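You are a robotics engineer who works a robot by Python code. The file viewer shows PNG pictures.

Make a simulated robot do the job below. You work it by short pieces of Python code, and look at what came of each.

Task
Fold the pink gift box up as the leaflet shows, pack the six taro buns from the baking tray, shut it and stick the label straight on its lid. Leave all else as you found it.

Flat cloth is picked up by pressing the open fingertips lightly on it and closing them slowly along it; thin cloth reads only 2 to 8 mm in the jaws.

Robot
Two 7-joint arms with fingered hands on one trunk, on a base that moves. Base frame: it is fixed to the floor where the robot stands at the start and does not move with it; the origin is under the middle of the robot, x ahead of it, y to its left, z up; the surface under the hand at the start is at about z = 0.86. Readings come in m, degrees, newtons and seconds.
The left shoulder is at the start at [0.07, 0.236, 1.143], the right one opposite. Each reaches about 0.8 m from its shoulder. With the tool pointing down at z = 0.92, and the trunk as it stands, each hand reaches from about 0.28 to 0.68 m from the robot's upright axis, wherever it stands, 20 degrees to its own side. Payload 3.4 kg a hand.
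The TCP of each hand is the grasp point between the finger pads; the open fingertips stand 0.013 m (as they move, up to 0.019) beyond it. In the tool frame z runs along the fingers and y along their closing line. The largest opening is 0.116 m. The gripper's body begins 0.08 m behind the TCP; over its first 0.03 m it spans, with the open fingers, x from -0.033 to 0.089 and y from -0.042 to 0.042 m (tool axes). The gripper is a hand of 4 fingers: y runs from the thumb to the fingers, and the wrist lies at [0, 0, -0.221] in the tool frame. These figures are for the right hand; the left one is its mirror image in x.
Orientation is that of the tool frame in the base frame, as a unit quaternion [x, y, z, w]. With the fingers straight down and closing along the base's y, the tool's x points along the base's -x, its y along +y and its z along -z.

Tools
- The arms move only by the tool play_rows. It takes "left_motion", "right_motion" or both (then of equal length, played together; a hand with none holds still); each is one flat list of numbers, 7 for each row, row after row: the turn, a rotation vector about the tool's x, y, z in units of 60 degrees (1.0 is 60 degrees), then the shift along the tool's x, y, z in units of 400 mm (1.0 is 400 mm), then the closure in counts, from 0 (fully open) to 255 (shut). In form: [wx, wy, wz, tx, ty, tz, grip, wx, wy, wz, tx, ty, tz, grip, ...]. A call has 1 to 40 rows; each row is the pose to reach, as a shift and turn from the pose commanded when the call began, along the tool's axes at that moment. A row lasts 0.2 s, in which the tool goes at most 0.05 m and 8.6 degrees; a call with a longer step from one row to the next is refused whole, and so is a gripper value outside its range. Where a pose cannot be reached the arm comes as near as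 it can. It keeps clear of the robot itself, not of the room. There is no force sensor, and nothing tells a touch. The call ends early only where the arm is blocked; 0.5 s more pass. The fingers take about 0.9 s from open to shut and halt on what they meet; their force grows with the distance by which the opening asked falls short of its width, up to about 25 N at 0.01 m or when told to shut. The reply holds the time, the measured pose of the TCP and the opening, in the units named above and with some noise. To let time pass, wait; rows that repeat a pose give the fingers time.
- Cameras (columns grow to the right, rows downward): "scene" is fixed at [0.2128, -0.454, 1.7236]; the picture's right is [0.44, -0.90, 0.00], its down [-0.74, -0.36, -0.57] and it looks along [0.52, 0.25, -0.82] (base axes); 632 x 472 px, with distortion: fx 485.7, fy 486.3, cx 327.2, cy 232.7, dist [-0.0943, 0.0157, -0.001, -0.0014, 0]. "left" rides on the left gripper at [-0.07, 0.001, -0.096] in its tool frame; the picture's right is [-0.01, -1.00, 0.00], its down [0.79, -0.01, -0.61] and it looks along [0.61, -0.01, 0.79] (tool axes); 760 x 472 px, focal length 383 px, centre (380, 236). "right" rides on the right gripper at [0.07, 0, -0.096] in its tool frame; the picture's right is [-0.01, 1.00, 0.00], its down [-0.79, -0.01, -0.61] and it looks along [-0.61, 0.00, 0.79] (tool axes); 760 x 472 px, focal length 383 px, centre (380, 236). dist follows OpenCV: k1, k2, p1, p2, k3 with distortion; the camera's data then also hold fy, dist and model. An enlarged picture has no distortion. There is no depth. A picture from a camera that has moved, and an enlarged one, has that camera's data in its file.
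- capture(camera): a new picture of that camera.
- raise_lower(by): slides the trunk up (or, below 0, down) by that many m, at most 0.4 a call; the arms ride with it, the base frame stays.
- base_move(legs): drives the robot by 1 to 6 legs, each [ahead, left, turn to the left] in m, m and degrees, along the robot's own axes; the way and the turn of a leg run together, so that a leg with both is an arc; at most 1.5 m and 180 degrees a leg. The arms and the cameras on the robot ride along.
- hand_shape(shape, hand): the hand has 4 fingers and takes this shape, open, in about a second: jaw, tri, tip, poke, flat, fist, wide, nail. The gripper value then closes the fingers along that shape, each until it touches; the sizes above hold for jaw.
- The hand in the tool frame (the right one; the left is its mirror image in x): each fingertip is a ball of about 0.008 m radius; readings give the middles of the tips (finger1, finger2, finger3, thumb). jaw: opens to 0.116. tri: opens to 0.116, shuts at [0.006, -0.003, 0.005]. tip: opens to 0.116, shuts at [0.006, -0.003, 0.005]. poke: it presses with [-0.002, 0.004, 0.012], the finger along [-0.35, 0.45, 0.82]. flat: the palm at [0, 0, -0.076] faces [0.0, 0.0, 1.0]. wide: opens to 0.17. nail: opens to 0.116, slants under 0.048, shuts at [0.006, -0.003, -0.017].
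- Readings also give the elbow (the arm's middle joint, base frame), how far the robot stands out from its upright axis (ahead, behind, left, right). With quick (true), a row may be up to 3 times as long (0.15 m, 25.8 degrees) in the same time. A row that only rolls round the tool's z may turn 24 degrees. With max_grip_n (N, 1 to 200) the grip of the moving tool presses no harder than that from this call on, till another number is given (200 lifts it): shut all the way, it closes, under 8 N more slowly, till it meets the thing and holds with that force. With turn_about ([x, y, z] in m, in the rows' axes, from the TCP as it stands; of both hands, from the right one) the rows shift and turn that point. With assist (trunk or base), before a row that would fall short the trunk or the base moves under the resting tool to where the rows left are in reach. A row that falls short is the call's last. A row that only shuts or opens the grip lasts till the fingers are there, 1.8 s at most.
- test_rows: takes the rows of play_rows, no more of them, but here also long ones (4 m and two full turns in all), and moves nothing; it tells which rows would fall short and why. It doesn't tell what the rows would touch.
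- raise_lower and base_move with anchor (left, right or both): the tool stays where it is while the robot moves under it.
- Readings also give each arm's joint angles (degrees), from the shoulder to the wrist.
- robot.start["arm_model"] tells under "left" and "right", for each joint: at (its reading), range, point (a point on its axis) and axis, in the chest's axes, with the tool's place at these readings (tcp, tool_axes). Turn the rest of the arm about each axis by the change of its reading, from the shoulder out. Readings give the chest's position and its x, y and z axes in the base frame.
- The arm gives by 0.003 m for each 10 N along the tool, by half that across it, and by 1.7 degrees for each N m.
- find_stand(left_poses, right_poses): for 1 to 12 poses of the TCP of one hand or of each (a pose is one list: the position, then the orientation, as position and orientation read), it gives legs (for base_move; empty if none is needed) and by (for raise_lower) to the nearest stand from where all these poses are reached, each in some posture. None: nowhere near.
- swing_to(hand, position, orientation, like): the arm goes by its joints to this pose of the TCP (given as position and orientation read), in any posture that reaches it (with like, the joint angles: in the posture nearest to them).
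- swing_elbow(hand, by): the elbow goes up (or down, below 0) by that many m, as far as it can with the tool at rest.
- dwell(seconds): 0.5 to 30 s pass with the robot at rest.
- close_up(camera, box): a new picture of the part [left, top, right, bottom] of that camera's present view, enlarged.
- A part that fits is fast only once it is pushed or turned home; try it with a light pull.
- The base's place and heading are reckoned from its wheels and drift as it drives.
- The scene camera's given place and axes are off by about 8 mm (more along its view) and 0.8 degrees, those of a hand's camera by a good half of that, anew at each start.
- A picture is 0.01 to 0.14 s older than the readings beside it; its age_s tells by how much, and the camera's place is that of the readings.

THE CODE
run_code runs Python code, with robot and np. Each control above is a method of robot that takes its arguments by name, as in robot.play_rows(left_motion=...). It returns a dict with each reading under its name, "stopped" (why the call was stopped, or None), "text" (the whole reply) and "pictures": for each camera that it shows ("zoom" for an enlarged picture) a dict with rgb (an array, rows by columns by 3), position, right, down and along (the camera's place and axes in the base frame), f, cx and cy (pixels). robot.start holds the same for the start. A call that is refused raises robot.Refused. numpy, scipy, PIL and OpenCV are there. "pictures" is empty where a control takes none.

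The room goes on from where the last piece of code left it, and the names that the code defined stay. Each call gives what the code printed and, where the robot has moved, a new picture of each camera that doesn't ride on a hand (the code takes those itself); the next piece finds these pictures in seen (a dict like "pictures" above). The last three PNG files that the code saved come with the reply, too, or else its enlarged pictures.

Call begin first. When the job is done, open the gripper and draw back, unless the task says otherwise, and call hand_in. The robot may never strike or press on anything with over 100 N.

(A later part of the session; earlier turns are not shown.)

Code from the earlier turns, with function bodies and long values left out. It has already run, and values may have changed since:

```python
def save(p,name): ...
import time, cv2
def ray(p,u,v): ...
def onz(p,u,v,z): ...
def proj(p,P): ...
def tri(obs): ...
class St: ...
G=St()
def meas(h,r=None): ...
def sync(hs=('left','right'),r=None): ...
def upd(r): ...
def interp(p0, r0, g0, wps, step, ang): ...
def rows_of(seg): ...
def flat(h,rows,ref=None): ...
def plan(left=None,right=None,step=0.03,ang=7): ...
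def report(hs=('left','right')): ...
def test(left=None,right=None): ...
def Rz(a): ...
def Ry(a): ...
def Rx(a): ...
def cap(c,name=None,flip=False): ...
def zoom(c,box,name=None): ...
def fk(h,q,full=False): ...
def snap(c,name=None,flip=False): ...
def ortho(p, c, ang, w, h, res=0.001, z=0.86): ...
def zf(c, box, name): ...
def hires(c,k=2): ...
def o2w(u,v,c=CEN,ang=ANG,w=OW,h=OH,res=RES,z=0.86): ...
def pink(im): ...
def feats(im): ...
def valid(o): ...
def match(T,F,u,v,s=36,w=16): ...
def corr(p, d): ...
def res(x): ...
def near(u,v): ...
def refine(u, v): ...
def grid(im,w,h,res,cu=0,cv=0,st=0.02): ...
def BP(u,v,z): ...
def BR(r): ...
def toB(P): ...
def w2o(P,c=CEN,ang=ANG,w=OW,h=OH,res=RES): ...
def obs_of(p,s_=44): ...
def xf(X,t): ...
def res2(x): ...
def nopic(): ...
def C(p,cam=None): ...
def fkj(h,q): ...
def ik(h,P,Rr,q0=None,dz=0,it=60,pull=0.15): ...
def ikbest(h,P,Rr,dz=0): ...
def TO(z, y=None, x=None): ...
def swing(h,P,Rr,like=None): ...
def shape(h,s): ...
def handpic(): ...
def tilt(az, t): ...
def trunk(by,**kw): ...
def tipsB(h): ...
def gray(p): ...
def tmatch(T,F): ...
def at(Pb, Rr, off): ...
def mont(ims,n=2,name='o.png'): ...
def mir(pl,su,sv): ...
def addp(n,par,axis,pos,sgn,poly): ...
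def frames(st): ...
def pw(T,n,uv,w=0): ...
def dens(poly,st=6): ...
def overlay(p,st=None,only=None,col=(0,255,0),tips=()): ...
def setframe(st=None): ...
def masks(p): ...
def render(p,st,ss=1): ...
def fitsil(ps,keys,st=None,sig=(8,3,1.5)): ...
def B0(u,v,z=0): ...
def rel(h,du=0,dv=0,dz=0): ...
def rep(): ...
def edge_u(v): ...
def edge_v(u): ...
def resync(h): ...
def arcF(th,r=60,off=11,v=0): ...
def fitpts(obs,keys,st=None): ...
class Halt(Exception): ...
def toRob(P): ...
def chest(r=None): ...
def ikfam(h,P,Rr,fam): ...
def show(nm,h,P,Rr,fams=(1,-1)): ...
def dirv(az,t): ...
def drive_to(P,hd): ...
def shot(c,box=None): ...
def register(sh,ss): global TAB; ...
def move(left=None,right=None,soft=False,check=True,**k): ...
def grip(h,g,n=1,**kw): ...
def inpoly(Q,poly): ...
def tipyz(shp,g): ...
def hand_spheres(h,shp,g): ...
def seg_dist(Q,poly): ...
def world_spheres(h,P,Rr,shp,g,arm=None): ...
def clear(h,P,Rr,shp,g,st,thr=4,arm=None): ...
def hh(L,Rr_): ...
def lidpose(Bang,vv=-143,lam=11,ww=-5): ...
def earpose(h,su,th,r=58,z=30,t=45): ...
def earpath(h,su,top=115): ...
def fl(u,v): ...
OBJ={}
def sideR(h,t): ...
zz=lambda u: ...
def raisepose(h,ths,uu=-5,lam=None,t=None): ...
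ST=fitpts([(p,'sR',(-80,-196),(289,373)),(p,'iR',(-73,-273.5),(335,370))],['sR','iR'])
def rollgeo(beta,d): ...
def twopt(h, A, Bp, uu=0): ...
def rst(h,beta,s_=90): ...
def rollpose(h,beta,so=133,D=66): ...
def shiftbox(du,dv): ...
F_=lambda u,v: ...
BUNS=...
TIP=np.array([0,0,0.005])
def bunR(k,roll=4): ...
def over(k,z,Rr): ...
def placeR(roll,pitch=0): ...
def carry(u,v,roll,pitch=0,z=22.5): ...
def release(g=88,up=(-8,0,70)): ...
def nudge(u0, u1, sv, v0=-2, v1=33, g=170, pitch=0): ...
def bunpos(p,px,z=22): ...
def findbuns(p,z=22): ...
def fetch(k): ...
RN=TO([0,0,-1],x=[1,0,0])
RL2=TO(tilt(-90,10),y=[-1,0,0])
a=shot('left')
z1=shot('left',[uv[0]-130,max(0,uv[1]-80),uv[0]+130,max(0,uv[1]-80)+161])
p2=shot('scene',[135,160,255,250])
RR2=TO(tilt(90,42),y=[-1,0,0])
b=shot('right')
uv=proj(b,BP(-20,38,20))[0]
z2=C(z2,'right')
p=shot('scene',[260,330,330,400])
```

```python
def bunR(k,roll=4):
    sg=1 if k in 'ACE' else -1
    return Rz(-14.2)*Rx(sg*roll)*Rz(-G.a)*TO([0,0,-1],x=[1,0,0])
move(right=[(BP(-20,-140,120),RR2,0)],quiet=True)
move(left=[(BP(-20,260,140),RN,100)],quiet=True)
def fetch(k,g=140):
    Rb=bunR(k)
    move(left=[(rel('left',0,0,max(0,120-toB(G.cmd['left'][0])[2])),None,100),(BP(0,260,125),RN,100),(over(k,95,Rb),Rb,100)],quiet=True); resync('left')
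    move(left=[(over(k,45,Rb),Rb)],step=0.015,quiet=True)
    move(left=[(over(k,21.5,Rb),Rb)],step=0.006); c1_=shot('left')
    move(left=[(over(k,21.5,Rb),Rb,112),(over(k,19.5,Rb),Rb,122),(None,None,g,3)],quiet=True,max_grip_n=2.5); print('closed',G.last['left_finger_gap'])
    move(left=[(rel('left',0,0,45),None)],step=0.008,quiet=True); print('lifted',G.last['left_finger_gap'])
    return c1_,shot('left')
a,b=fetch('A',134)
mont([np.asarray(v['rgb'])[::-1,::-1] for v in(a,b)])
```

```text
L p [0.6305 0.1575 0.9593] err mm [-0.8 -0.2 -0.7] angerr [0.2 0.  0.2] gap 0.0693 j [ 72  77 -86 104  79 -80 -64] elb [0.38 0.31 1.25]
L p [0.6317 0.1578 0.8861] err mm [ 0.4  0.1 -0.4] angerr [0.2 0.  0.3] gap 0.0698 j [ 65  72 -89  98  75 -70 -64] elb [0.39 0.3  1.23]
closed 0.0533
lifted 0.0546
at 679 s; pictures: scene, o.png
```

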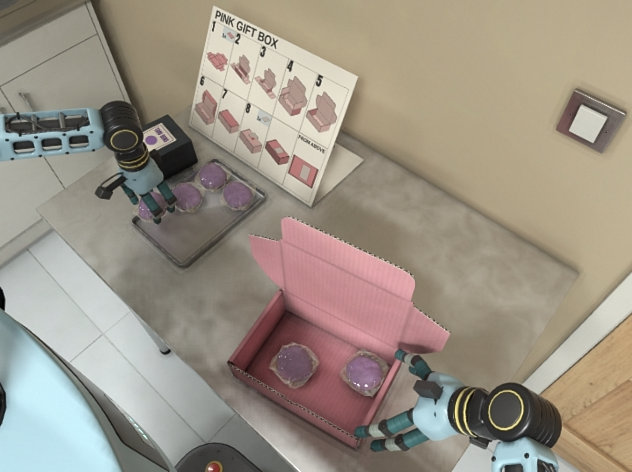

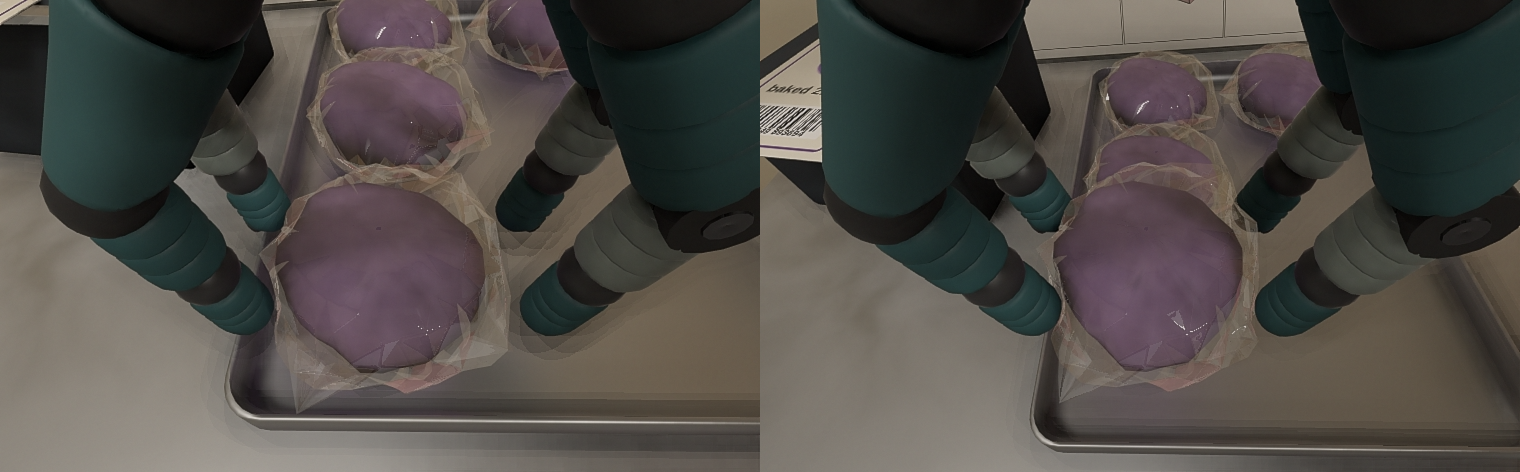

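```python
RT=TO(tilt(-90,40),x=[1,0,0])
move(left=[(rel('left',0,0,60),None),(BP(-10,260,140),RN),(BP(-20,70,150),RT)],step=0.02)
b=shot('right'); uv=proj(b,G.cmd['left'][0])[0]; print(uv); t_=int(np.clip(uv[1]-70,0,330)); z2=zoom('right',[uv[0]-110,t_,uv[0]+110,t_+137])
move(left=[(BP(-20,70,130),RN)],step=0.02); a=shot('left')
mont([np.asarray(z2['rgb'])[::-1,::-1],np.asarray(a['rgb'])[::-1,::-1]])
```

```text
L p [ 0.4687 -0.2288  1.0087] err mm [ 1.1 -0.2 -1.3] angerr [ 0.1 -0.1 -0.1] gap 0.0542 j [ 62  49 -82 131  70 -52  -3] elb [0.46 0.22 1.18]
[388.0204 318.9338]
L p [ 0.4683 -0.2278  0.991 ] err mm [0.7 0.8 1. ] angerr [ 0.2 -0.1  0.2] gap 0.0542 j [ 78  18 -90 111  78 -91  11] elb [0.51 0.08 1.21]
at 690 s; pictures: scene, o.png
```

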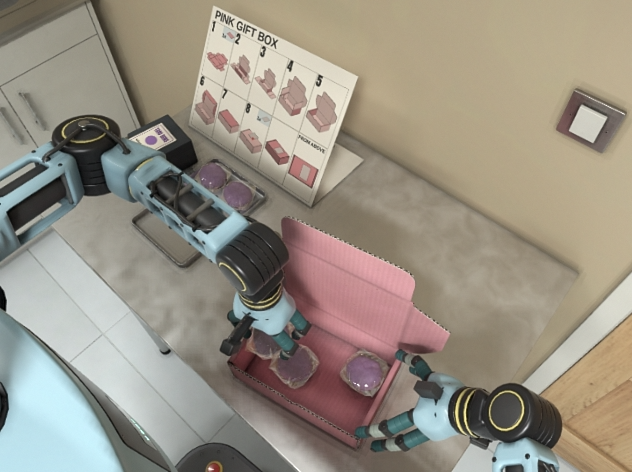

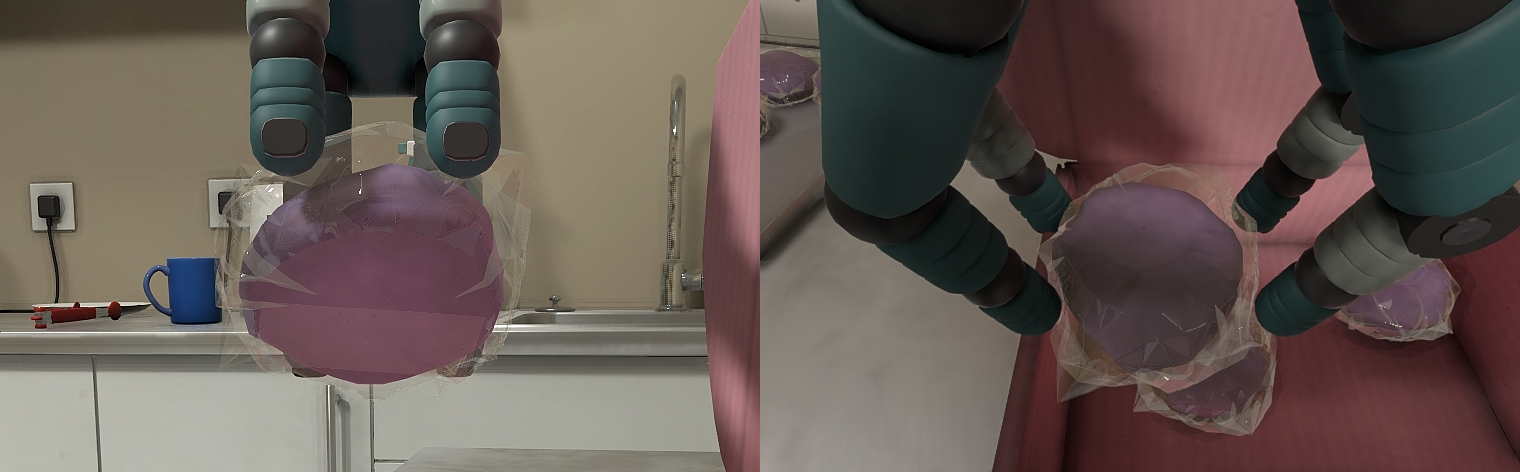

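```python
move(right=[(BP(-30,-270,170),TO([0,0,-1],x=[-1,0,0]),100)],quiet=True)
p=shot('scene',[200,240,460,472]); print(findbuns(p))
Rp=placeR(-3,0)
move(left=[(at((-36,-50,110),Rp,TIP),Rp)],step=0.02,quiet=True)
move(left=[(at((-36,-50,45),Rp,TIP),Rp)],step=0.015,quiet=True); a=shot('left')
move(left=[(at((-36,-50,24),Rp,TIP),Rp)],step=0.005)
move(left=[(None,None,110,2),(None,None,80,3)],quiet=True); upd(robot.dwell(seconds=0.7)); print(G.last['left_finger_gap']); b=shot('left')
move(left=[(rel('left',0,0,30),None)],step=0.006,quiet=True); c=shot('left'); p=shot('scene',[200,240,460,472])
mont([np.asarray(v['rgb'])[::-1,::-1] for v in(a,b,c)]+[overlay(p)])
```

```text
[(40.8, -62.5, np.float64(24.6))]
L p [ 0.4437 -0.3485  0.8887] err mm [ 0.1 -1.5 -0.3] angerr [ 0.1 -0.1 -0.1] gap 0.0542 j [ 68  -6 -98  81  68 -79   7] elb [ 0.47 -0.04  1.17]
0.0796
at 703 s; pictures: scene, o.png
```

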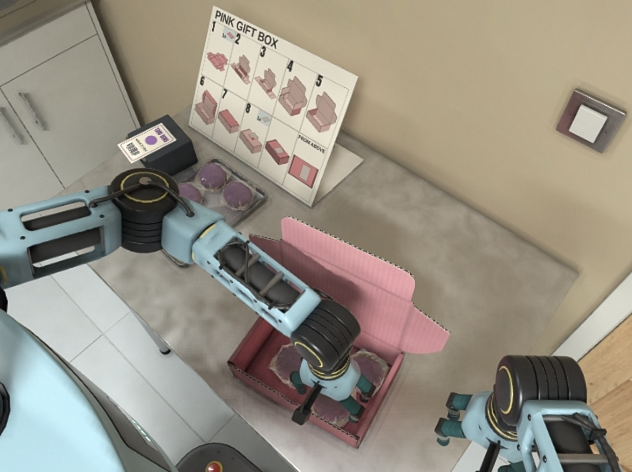

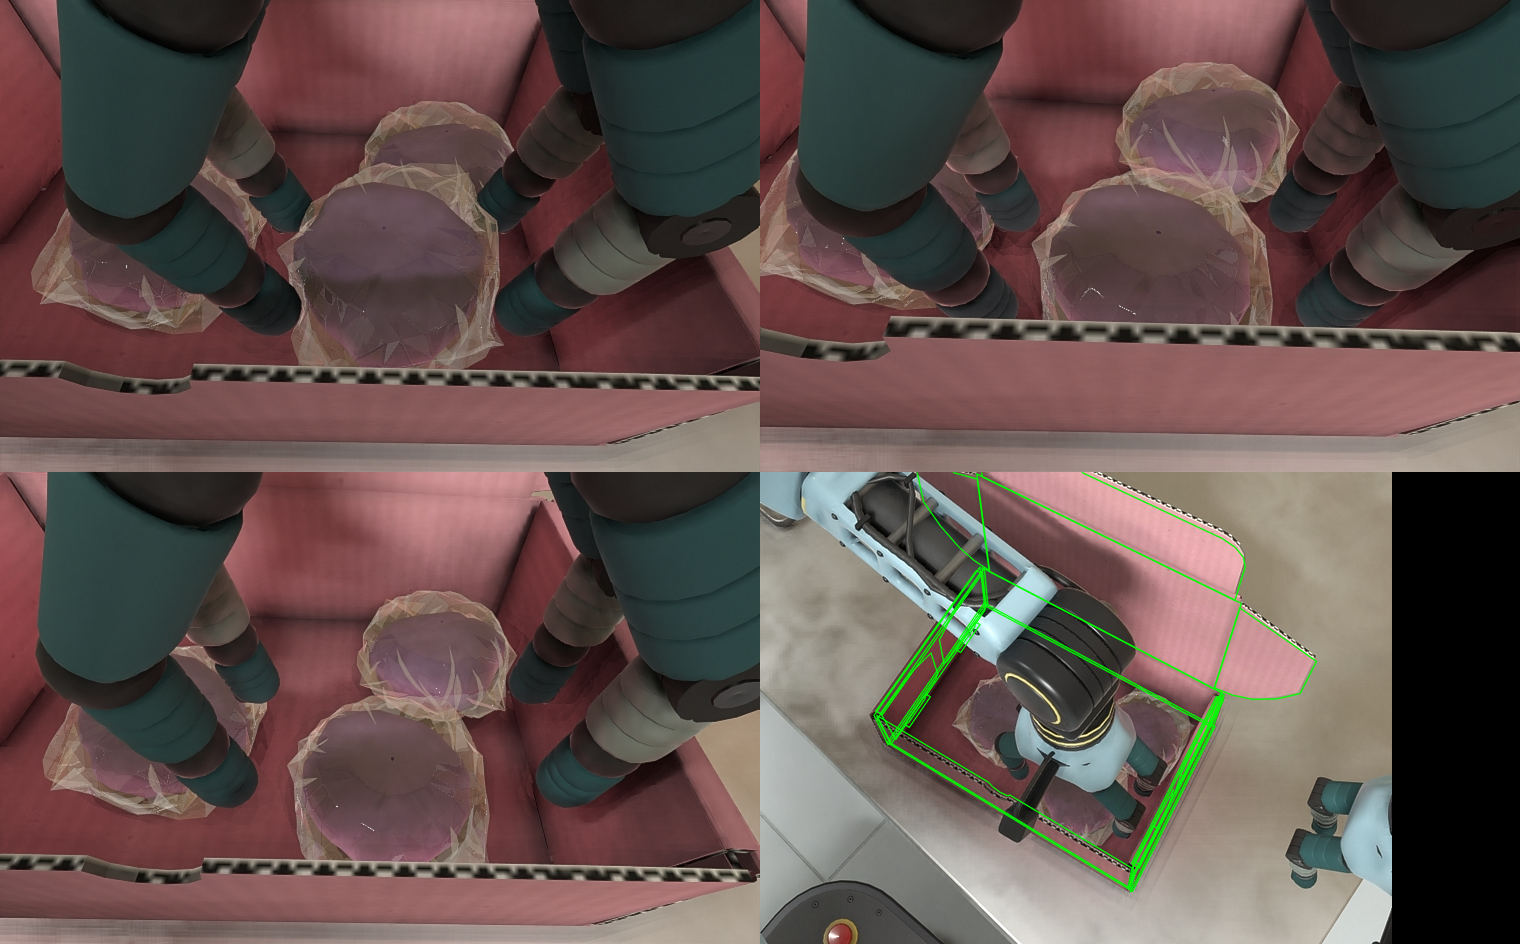

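```python
def findbuns(p,z=24):
    im=cv2.GaussianBlur(np.asarray(p['rgb']).astype(np.float32),(0,0),2)+1; s_=im.sum(-1); m=((im[...,2]-im[...,1])/s_>0.03)&((im[...,0]-im[...,2])/s_<0.075)&(im[...,0]>im[...,1])&(s_>60)
    m=cv2.morphologyEx(m.astype(np.uint8),cv2.MORPH_CLOSE,np.ones((5,5),np.uint8)); m=cv2.morphologyEx(m,cv2.MORPH_OPEN,np.ones((15,15),np.uint8))
    out=[]
    for c_ in cv2.findContours(m,cv2.RETR_EXTERNAL,cv2.CHAIN_APPROX_NONE)[0]:
        if len(c_)<60: continue
        Q=np.array([toB(onz(p,*x,G.zt+z/1000))[:2] for x in cv2.convexHull(c_)[:,0].astype(float)]).astype(np.float32); M=cv2.moments(Q)
        out.append((round(M['m10']/M['m00']),round(M['m01']/M['m00']),round(float(2*np.sqrt(abs(M['m00'])/np.pi)))))
    return out
def boxview(z=0.024):
    p=shot('scene',[215,270,425,460]); o=ortho(p,G.c,G.a,0.30,0.22,0.0005,G.zt+z); return p,grid(o,0.30,0.22,0.0005)
move(left=[(at((-36,-45,120),RN,TIP),RN),(at((-20,200,140),RN,TIP),RN)],step=0.025,quiet=True)
p,o=boxview(); print(findbuns(p)); mont([overlay(p),o])
```

```text
[(-38, -49, 57), (-33, 48, 17), (-12, 29, 29), (35, -72, 52)]
at 706 s; pictures: scene, o.png
```

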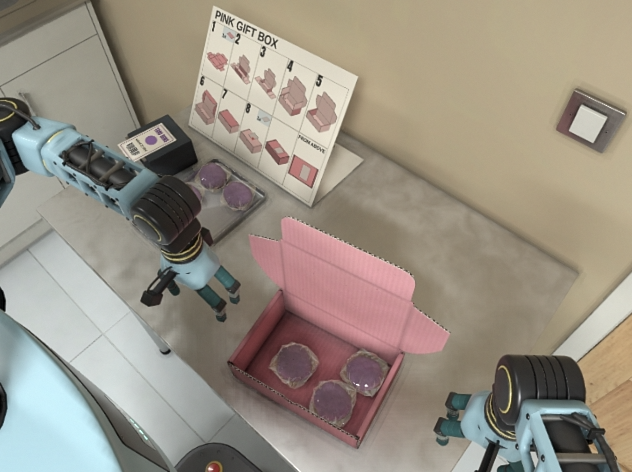

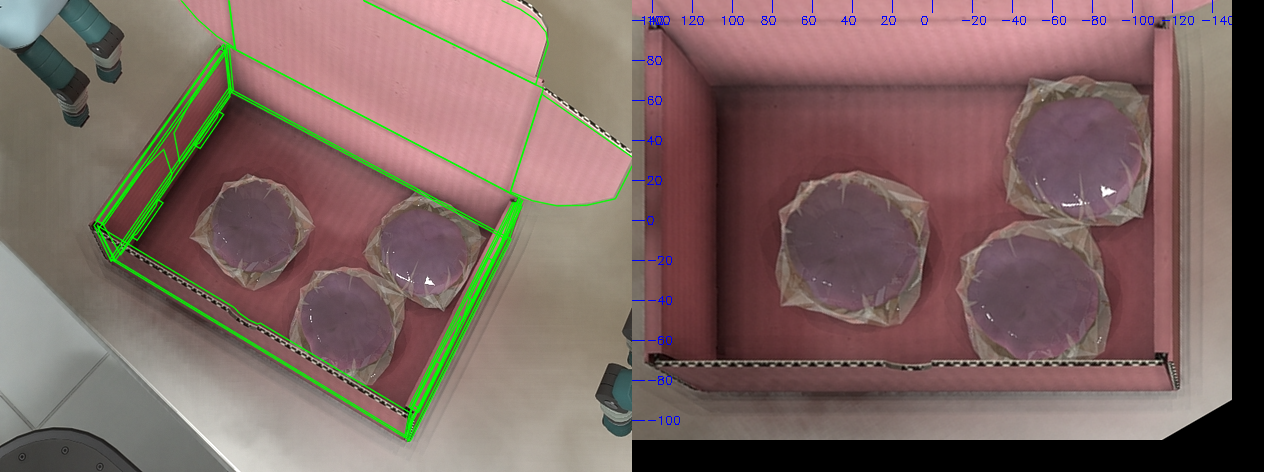

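```python
Rp=placeR(3,0)
move(left=[(at((-15,39,120),Rp,TIP),Rp,96)],step=0.025,quiet=True); resync('left')
move(left=[(at((-15,39,50),Rp,TIP),Rp)],step=0.015,quiet=True); move(left=[(at((-15,39,21),Rp,TIP),Rp)],step=0.006); a=shot('left')
move(left=[(None,None,112),(None,None,122),(None,None,130,3)],quiet=True); print(G.last['left_finger_gap'])
move(left=[(at((-15,39,26),Rp,TIP),Rp),(at((-37,52,26),Rp,TIP),Rp),(at((-37,52,22),Rp,TIP),Rp)],step=0.005)
move(left=[(None,None,110,2),(None,None,80,3)],quiet=True); upd(robot.dwell(seconds=0.7)); b=shot('left')
move(left=[(rel('left',0,-2,32),None)],step=0.006,quiet=True); c=shot('left'); p,o=boxview()
mont([np.asarray(v['rgb'])[::-1,::-1] for v in(a,b,c)]+[overlay(p)])
```

```text
L p [ 0.4705 -0.2606  0.9849] err mm [-0.  -0.5 -0.1] angerr [-0. -0. -0.] gap 0.0722 j [ 78   9 -92 101  79 -92  10] elb [0.51 0.03 1.22]
L p [ 0.4711 -0.2595  0.8864] err mm [0.6 0.6 0.4] angerr [-0. -0. -0.] gap 0.0725 j [  71    7 -100   93   70  -82    7] elb [0.5  0.03 1.17]
0.0542
L p [ 0.4497 -0.2453  0.8893] err mm [0.3 0.4 2.3] angerr [-0.1  0.1 -0. ] gap 0.0555 j [  70   10 -101  100   68  -82   11] elb [0.5  0.04 1.17]
at 721 s; pictures: scene, o.png
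```

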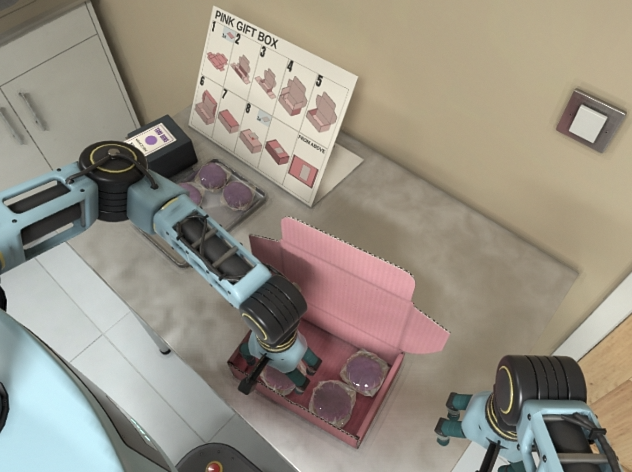

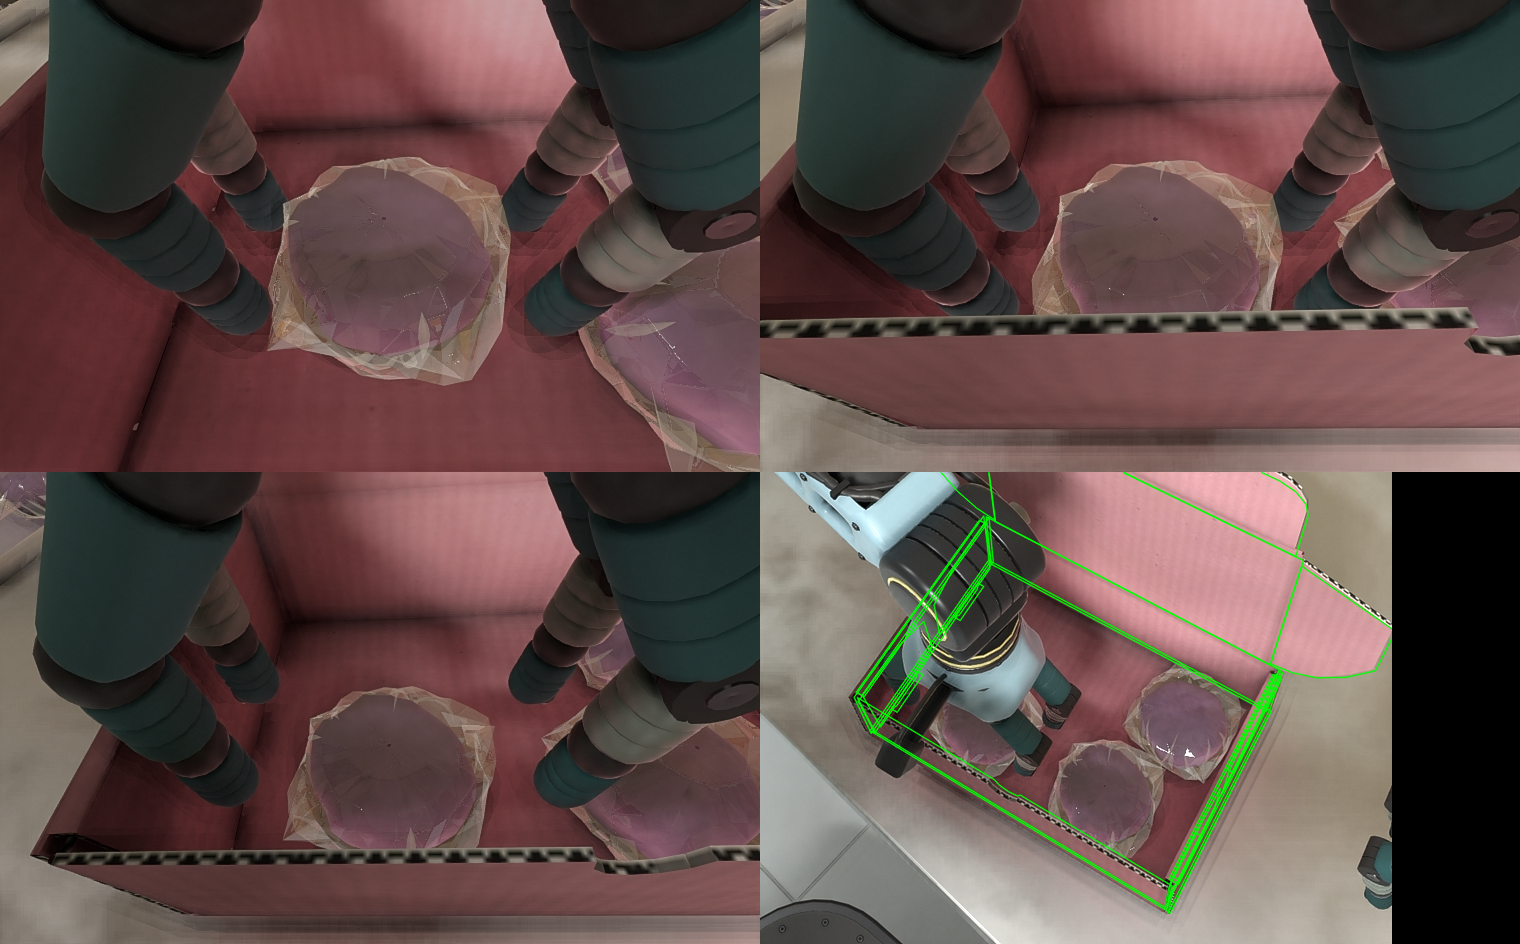

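```python
move(left=[(at((-36,45,72),RN,TIP),RN,80),(at((-36,1,72),RN,TIP),RN,200),(None,None,235,2)],step=0.015,quiet=True)
move(left=[(at((-36,1,17),RN,TIP),RN)],step=0.006); a=shot('left')
move(left=[(None,None,g) for g in(220,205,190,175,160,148,148,148)],quiet=True); print(G.last['left_finger_gap'],np.round(tipsB('left'),1).tolist()); b=shot('left')
move(left=[(None,None,200,3)],quiet=True)
move(left=[(rel('left',0,0,45),None)],step=0.008,quiet=True); c=shot('left')
mont([np.asarray(v['rgb'])[::-1,::-1] for v in(b,c)])
```

```text
L p [ 0.4471 -0.2963  0.8825] err mm [0.1 0.1 0.5] angerr [ 0.2 -0.1 -0. ] gap 0.0077 j [  68    2 -100   90   68  -80    9] elb [ 0.49 -0.    1.17]
0.0477 [[-55.4, -31.1, 18.1], [-17.1, -32.4, 16.5], [-16.9, 33.7, 17.4], [-54.5, 32.8, 17.7]]
at 733 s; pictures: scene, o.png
```

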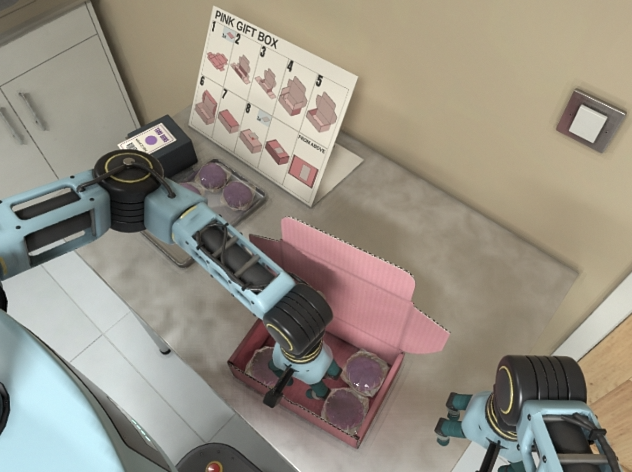

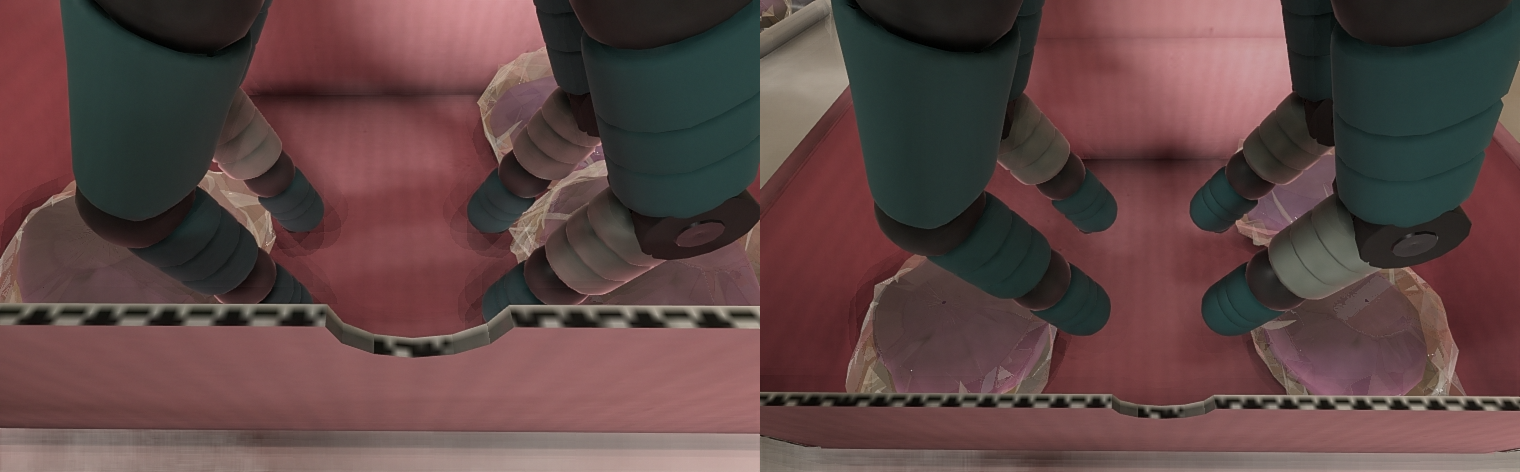

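```python
a,b=fetch('C',134); print(findbuns(shot('scene',[215,270,425,460])))
mont([np.asarray(b['rgb'])[::-1,::-1],boxview()[1]])
```

```text
L p [0.7042 0.1358 0.9597] err mm [-0.1 -0.9 -0.3] angerr [-0.1  0.  -0. ] gap 0.0705 j [ 74  62 -85  84  80 -82 -70] elb [0.44 0.26 1.24]
L p [0.7034 0.1356 0.8882] err mm [-0.9 -1.1  1.7] angerr [-0.1  0.  -0. ] gap 0.0705 j [ 67  58 -87  77  77 -73 -71] elb [0.44 0.25 1.21]
closed 0.0527
lifted 0.0536
[(-39, -72, 57), (35, -71, 53), (-43, 67, 41)]
at 746 s; pictures: scene, o.png
```

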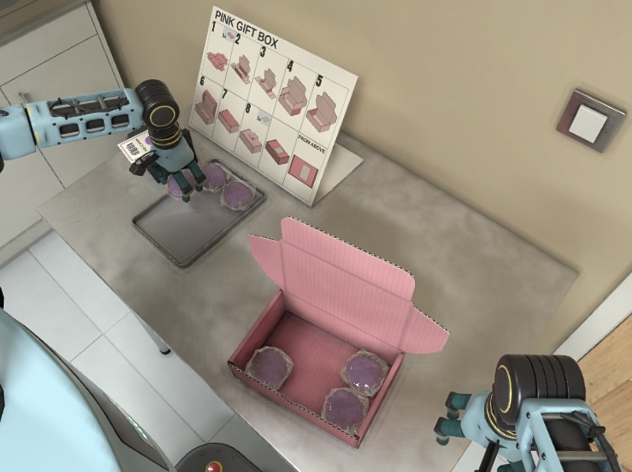

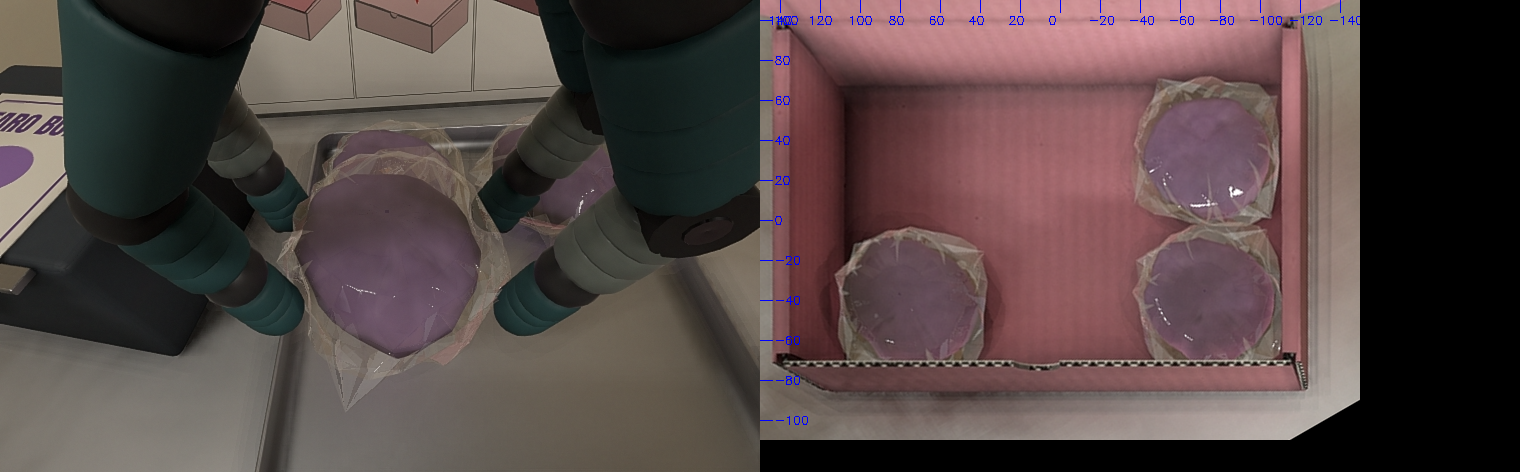

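```python
def setdown(u,v,roll,pitch,z=24,g=80):
    Rp=carry(u,v,roll,pitch,z=z); a=shot('left')
    move(left=[(None,None,110,2),(None,None,g,3)],quiet=True); upd(robot.dwell(seconds=0.7)); print('open',G.last['left_finger_gap']); b=shot('left')
    move(left=[(rel('left',-1,0,32),None)],step=0.006,quiet=True); c=shot('left')
    mont([np.asarray(v['rgb'])[::-1,::-1] for v in(b,c)])
setdown(38,51,3,4)
```

```text
{'iL:knuckle-x': 3, 'iL:knuckle-o': 3}
gap 0.0536
L p [ 0.524  -0.2521  0.8896] err mm [ 0.2 -0.4  0.6] angerr [ 0.  -0.   0.1] gap 0.0536 j [ 67  10 -94  89  63 -85   0] elb [0.49 0.04 1.16]
open 0.0803
at 760 s; pictures: scene, o.png
```

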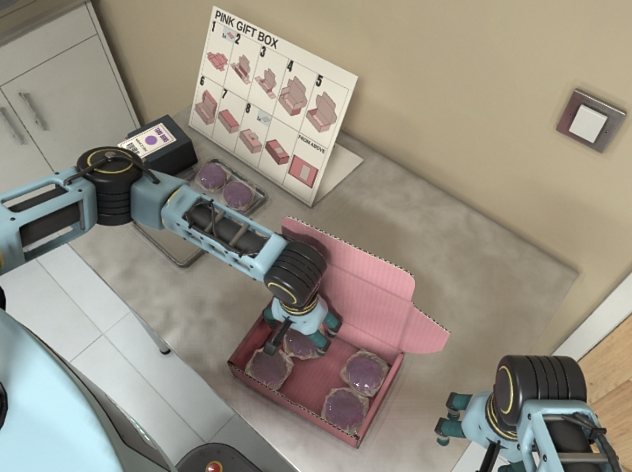

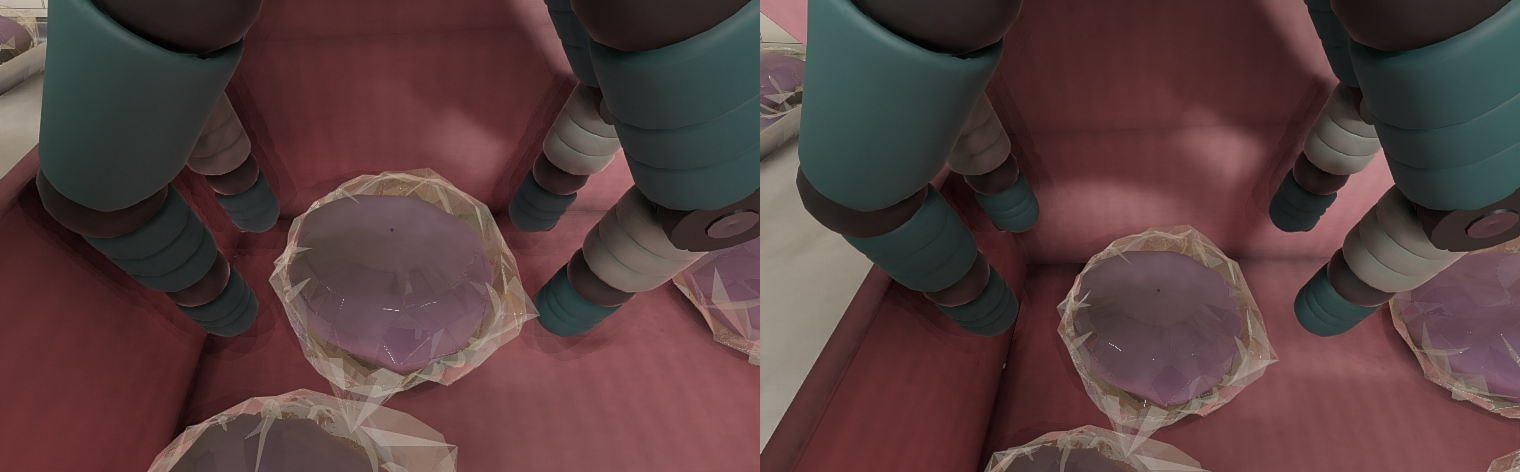

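```python
Rp=placeR(0,4)
move(left=[(at((37,45,72),Rp,TIP),Rp,80),(at((39,-2,72),Rp,TIP),Rp,200),(None,None,235,2)],step=0.015,quiet=True)
move(left=[(at((40,-2,17),Rp,TIP),Rp)],step=0.006)
move(left=[(at((40,-2+2*i/7,17),Rp,TIP),None,g) for i,g in enumerate((220,205,190,175,160,146,146,146))],quiet=True); b=shot('left')
move(left=[(None,None,200,3)],quiet=True)
move(left=[(rel('left',-3,0,45),None)],step=0.008,quiet=True); c=shot('left')
mont([np.asarray(v['rgb'])[::-1,::-1] for v in(b,c)])
```

```text
L p [ 0.5225 -0.3054  0.8822] err mm [ 0.2 -0.9  0.2] angerr [0.2 0.1 0.2] gap 0.0095 j [ 66   1 -94  78  63 -81  -2] elb [ 0.48 -0.    1.16]
at 772 s; pictures: scene, o.png
```

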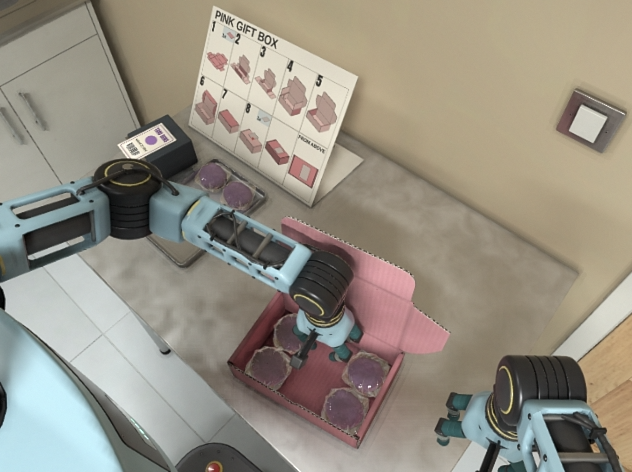

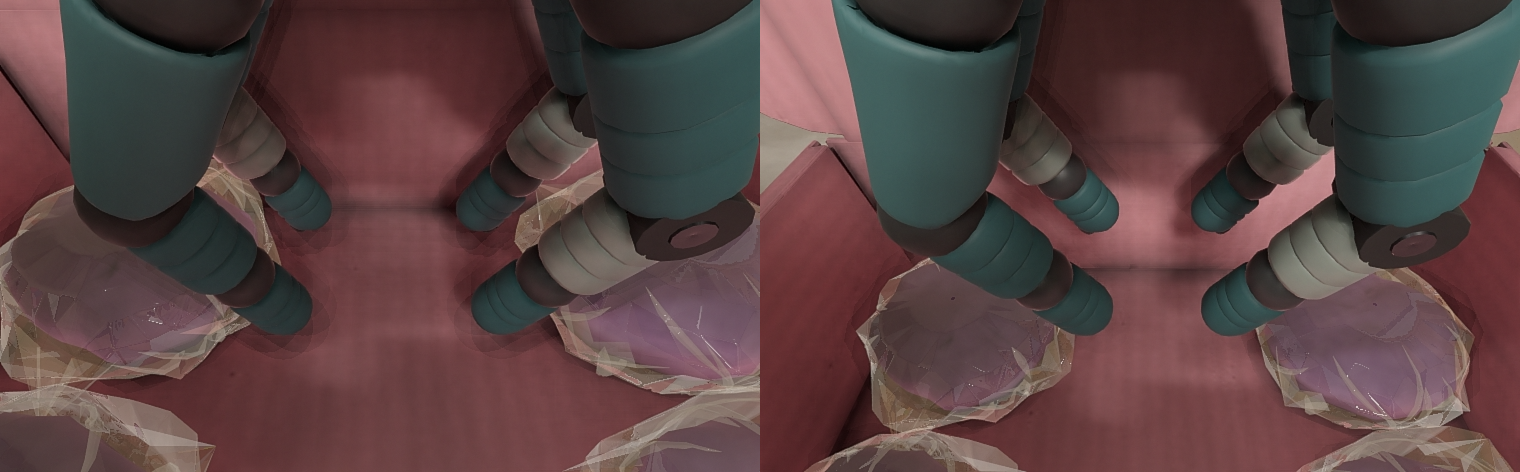

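```python
a,b=fetch('F',134); print(findbuns(shot('scene',[215,270,425,460])))
mont([np.asarray(b['rgb'])[::-1,::-1],boxview()[1]])
```

```text
L p [0.7586 0.037  0.961 ] err mm [1.9 0.8 1. ] angerr [ 0.2 -0.1  0.2] gap 0.0713 j [ 73  42 -79  63  82 -83 -73] elb [0.48 0.19 1.22]
L p [0.7573 0.0367 0.8853] err mm [ 0.6  0.5 -1.2] angerr [ 0.2 -0.1  0.2] gap 0.0712 j [ 66  36 -79  53  80 -75 -77] elb [0.49 0.16 1.19]
closed 0.0534
lifted 0.054
[(-39, -72, 57), (34, -74, 54), (-45, 67, 40), (35, 68, 52)]
at 784 s; pictures: scene, o.png
```

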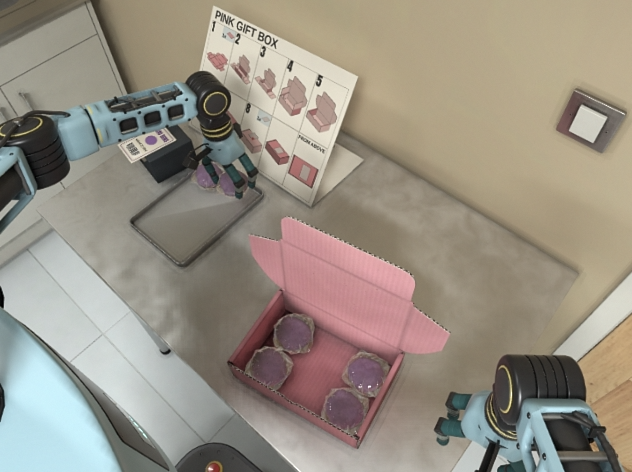

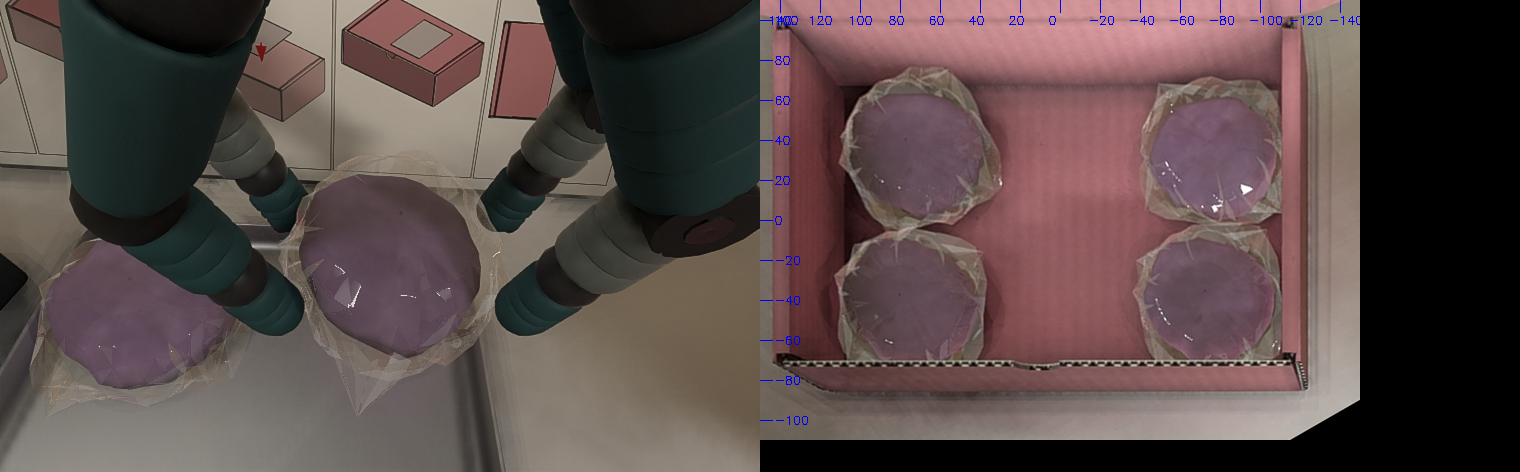

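```python
setdown(38,-3,0,4,z=28,g=98)
```

```text
{}
gap 0.054
L p [ 0.5204 -0.3053  0.8931] err mm [0.2 0.  0.1] angerr [-0.1 -0.  -0.3] gap 0.0535 j [ 64   1 -90  80  60 -84  -3] elb [ 0.48 -0.    1.16]
open 0.0716
at 797 s; pictures: scene, o.png
```

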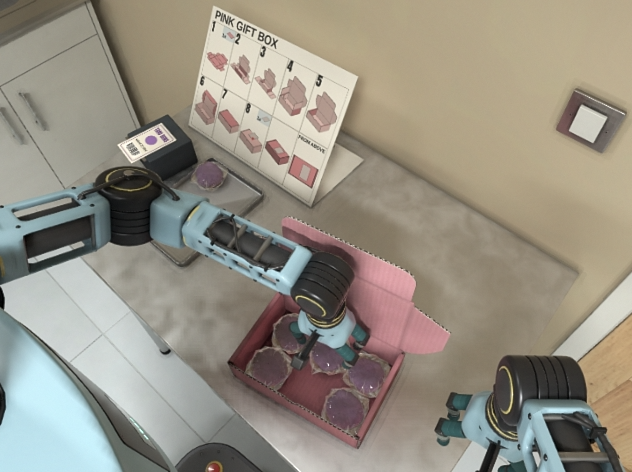

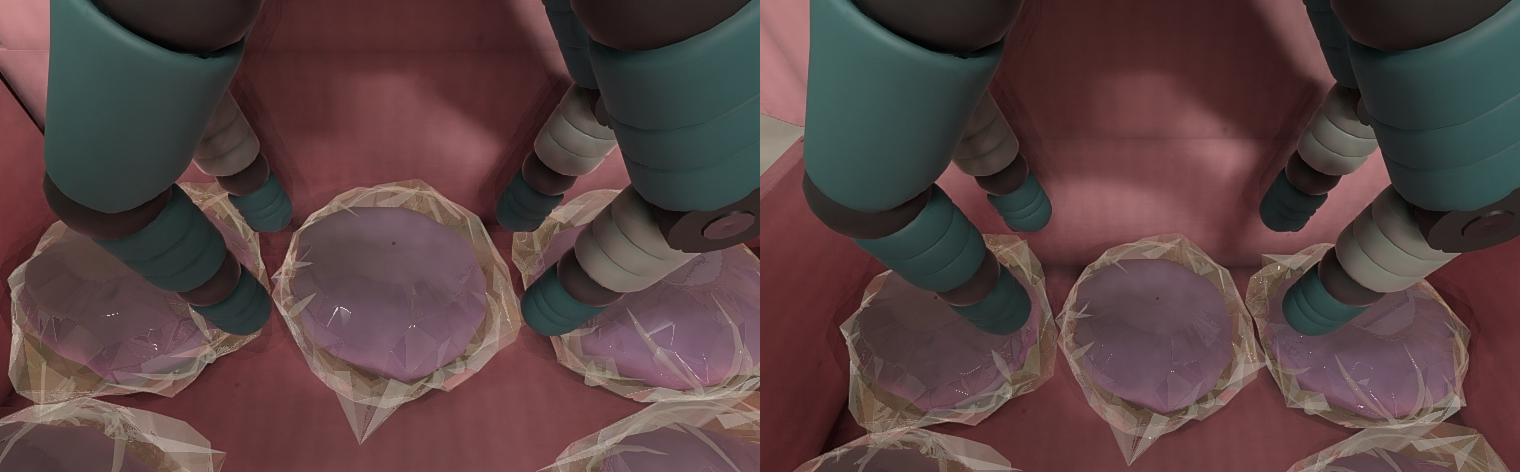

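```python
move(left=[(rel('left',-15,0,62),None),(BP(0,260,150),RN,0),(BP(90,520,190),TO(tilt(0,-10),x=[1,0,0]),0)],quiet=True)
d1=shot('left'); d1z=shot('left',[190,60,570,296])
move(left=[(BP(170,440,200),TO(tilt(60,-5),x=[0.5,0.85,0]),0)],quiet=True)
d2=shot('left')
move(left=[(BP(20,400,170),RN,0)],quiet=True)
p=shot('scene',[105,105,255,217]); print(findbuns(p),toB(BUNS['E']))
mont([np.asarray(d1['rgb'])[::-1,::-1],np.asarray(d2['rgb'])[::-1,::-1],p])
```

```text
[(264, 445, 64), (283, 638, 30)] [267.5453 435.4162  20.    ]
at 808 s; pictures: scene, o.png
```

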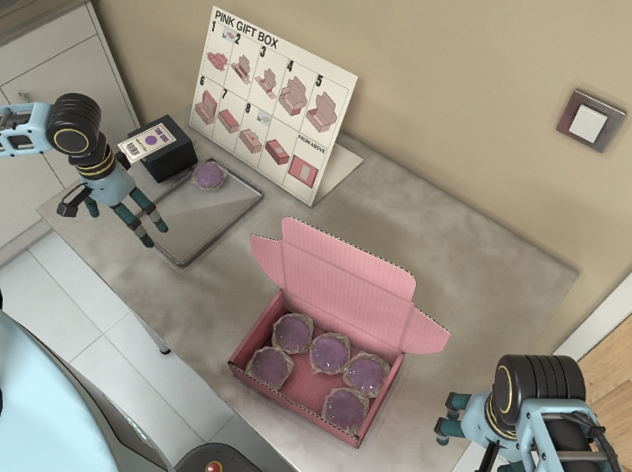

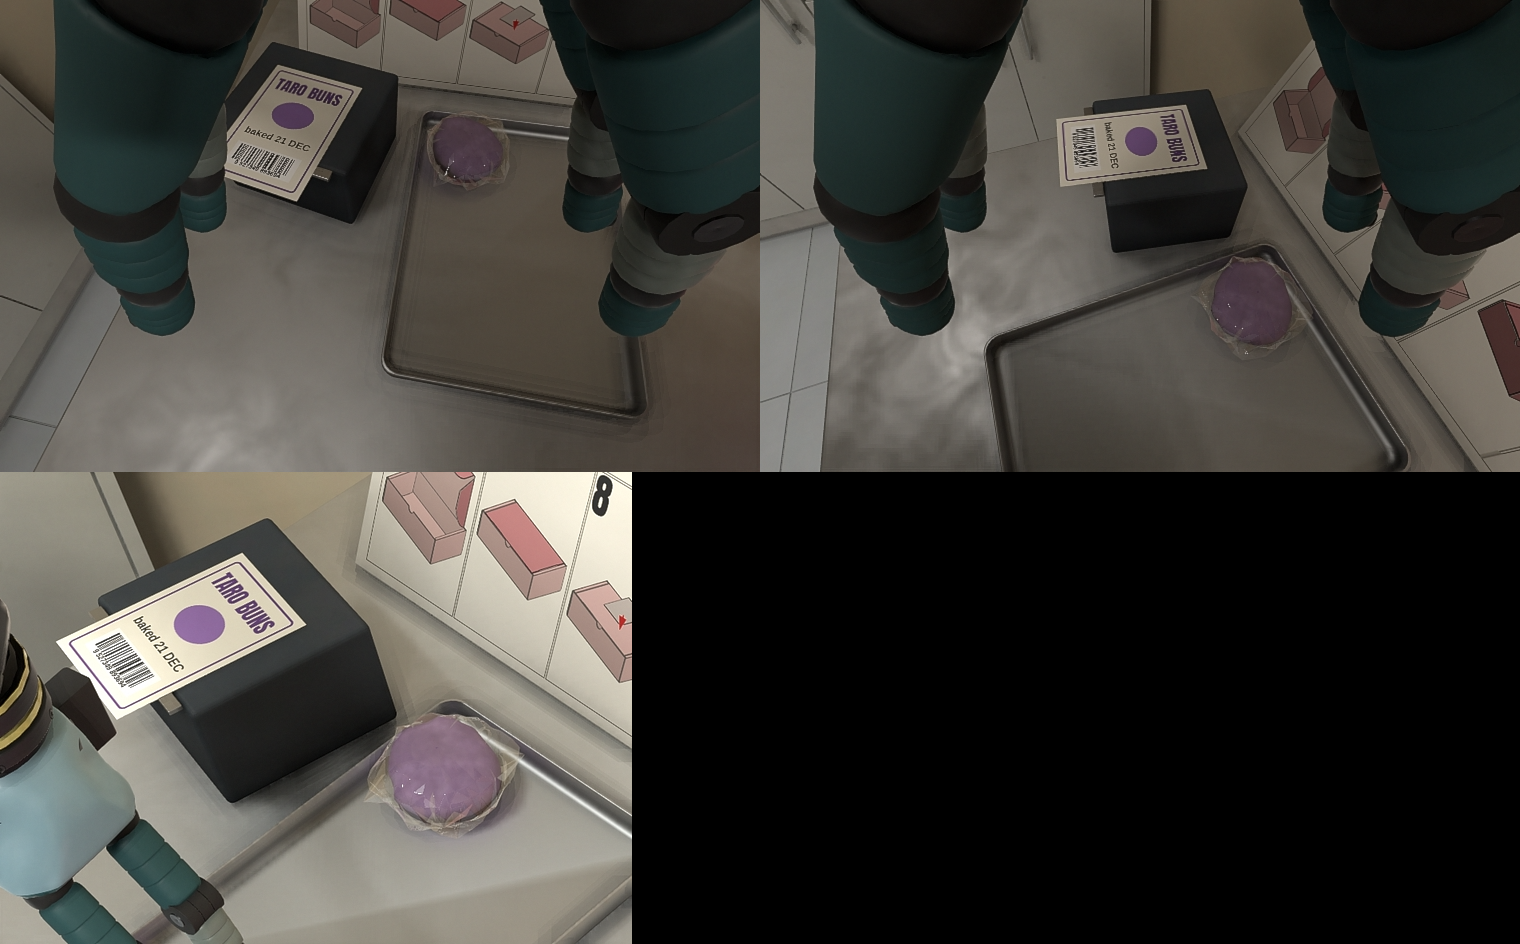

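```python
pts={'labTL':((275,64),(426,104),(243,81)),'labTR':((357,83),(446,168),(306,151)),'labBR':((298,201),(302,186),(117,246)),'labBL':(None,(296,119),(56,169)),
 'dTopFR':((397,74),(481,188),(367,152)),'dTopFL':((272,42),(450,90),(268,47)),'dBotNR':((355,223),(353,252),(231,329)),'dBotFR':((395,136),(474,234),(396,244)),'bunE':((468,147),(492,301),(443,297))}
for k,(a,b_,c_) in pts.items():
    ob=[(d2,*F_(*b_)),(p,*c_)]+([(d1,*F_(*a))] if a else []); X,e=tri(ob); OBJ[k]=X; print(k,np.round(toB(X),1),np.round(np.array(e)*1000,1))
print(np.linalg.norm(OBJ['labTL']-OBJ['labTR']),np.linalg.norm(OBJ['labTR']-OBJ['labBR']),np.linalg.norm(OBJ['labTL']-OBJ['labBL']))
```

```text
labTL [310.7 610.6  73.7] [1.1 3.3 2.2]
labTR [283.6 540.6  74.8] [1.  3.1 4.2]
labBR [177.1 579.6  74. ] [1.3 1.8 0.8]
labBL [204.4 653.6  70.8] [1.4 1.4]
dTopFR [296.2 509.7  74.8] [2.3 1.6 2.2]
dTopFL [340.6 617.2  72.9] [1.7 2.9 1.8]
dBotNR [198.8 546.4   4.2] [1.2 1.4 0.8]
dBotFR [301.5 509.8   0. ] [4.1 3.4 0.9]
bunE [267.1 445.   21.4] [1.  1.8 0.8]
0.07498920666776075 0.11343080762074044 0.11470360149714
at 808 s; pictures: none, as the robot has not moved
```

```python
BUNS['E']=BP(265.5,444.5,20)
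a,b=fetch('E',134); print(findbuns(shot('scene',[215,270,425,460])))
mont([np.asarray(b['rgb'])[::-1,::-1],boxview()[1]])
```

```text
L p [0.7791 0.1241 0.9597] err mm [ 1.5 -1.4 -0.3] angerr [ 0.3  0.2 -0. ] gap 0.0696 j [ 73  44 -77  56  75 -85 -82] elb [0.48 0.2  1.22]
L p [0.7769 0.1243 0.8881] err mm [-0.7 -1.2  1.6] angerr [ 0.3  0.1 -0. ] gap 0.0697 j [ 66  39 -77  46  74 -76 -85] elb [0.48 0.17 1.19]
closed 0.0535
lifted 0.0537
[(-39, -73, 57), (33, -77, 54), (-42, 67, 41), (33, -3, 60), (36, 69, 51)]
at 822 s; pictures: scene, o.png
```

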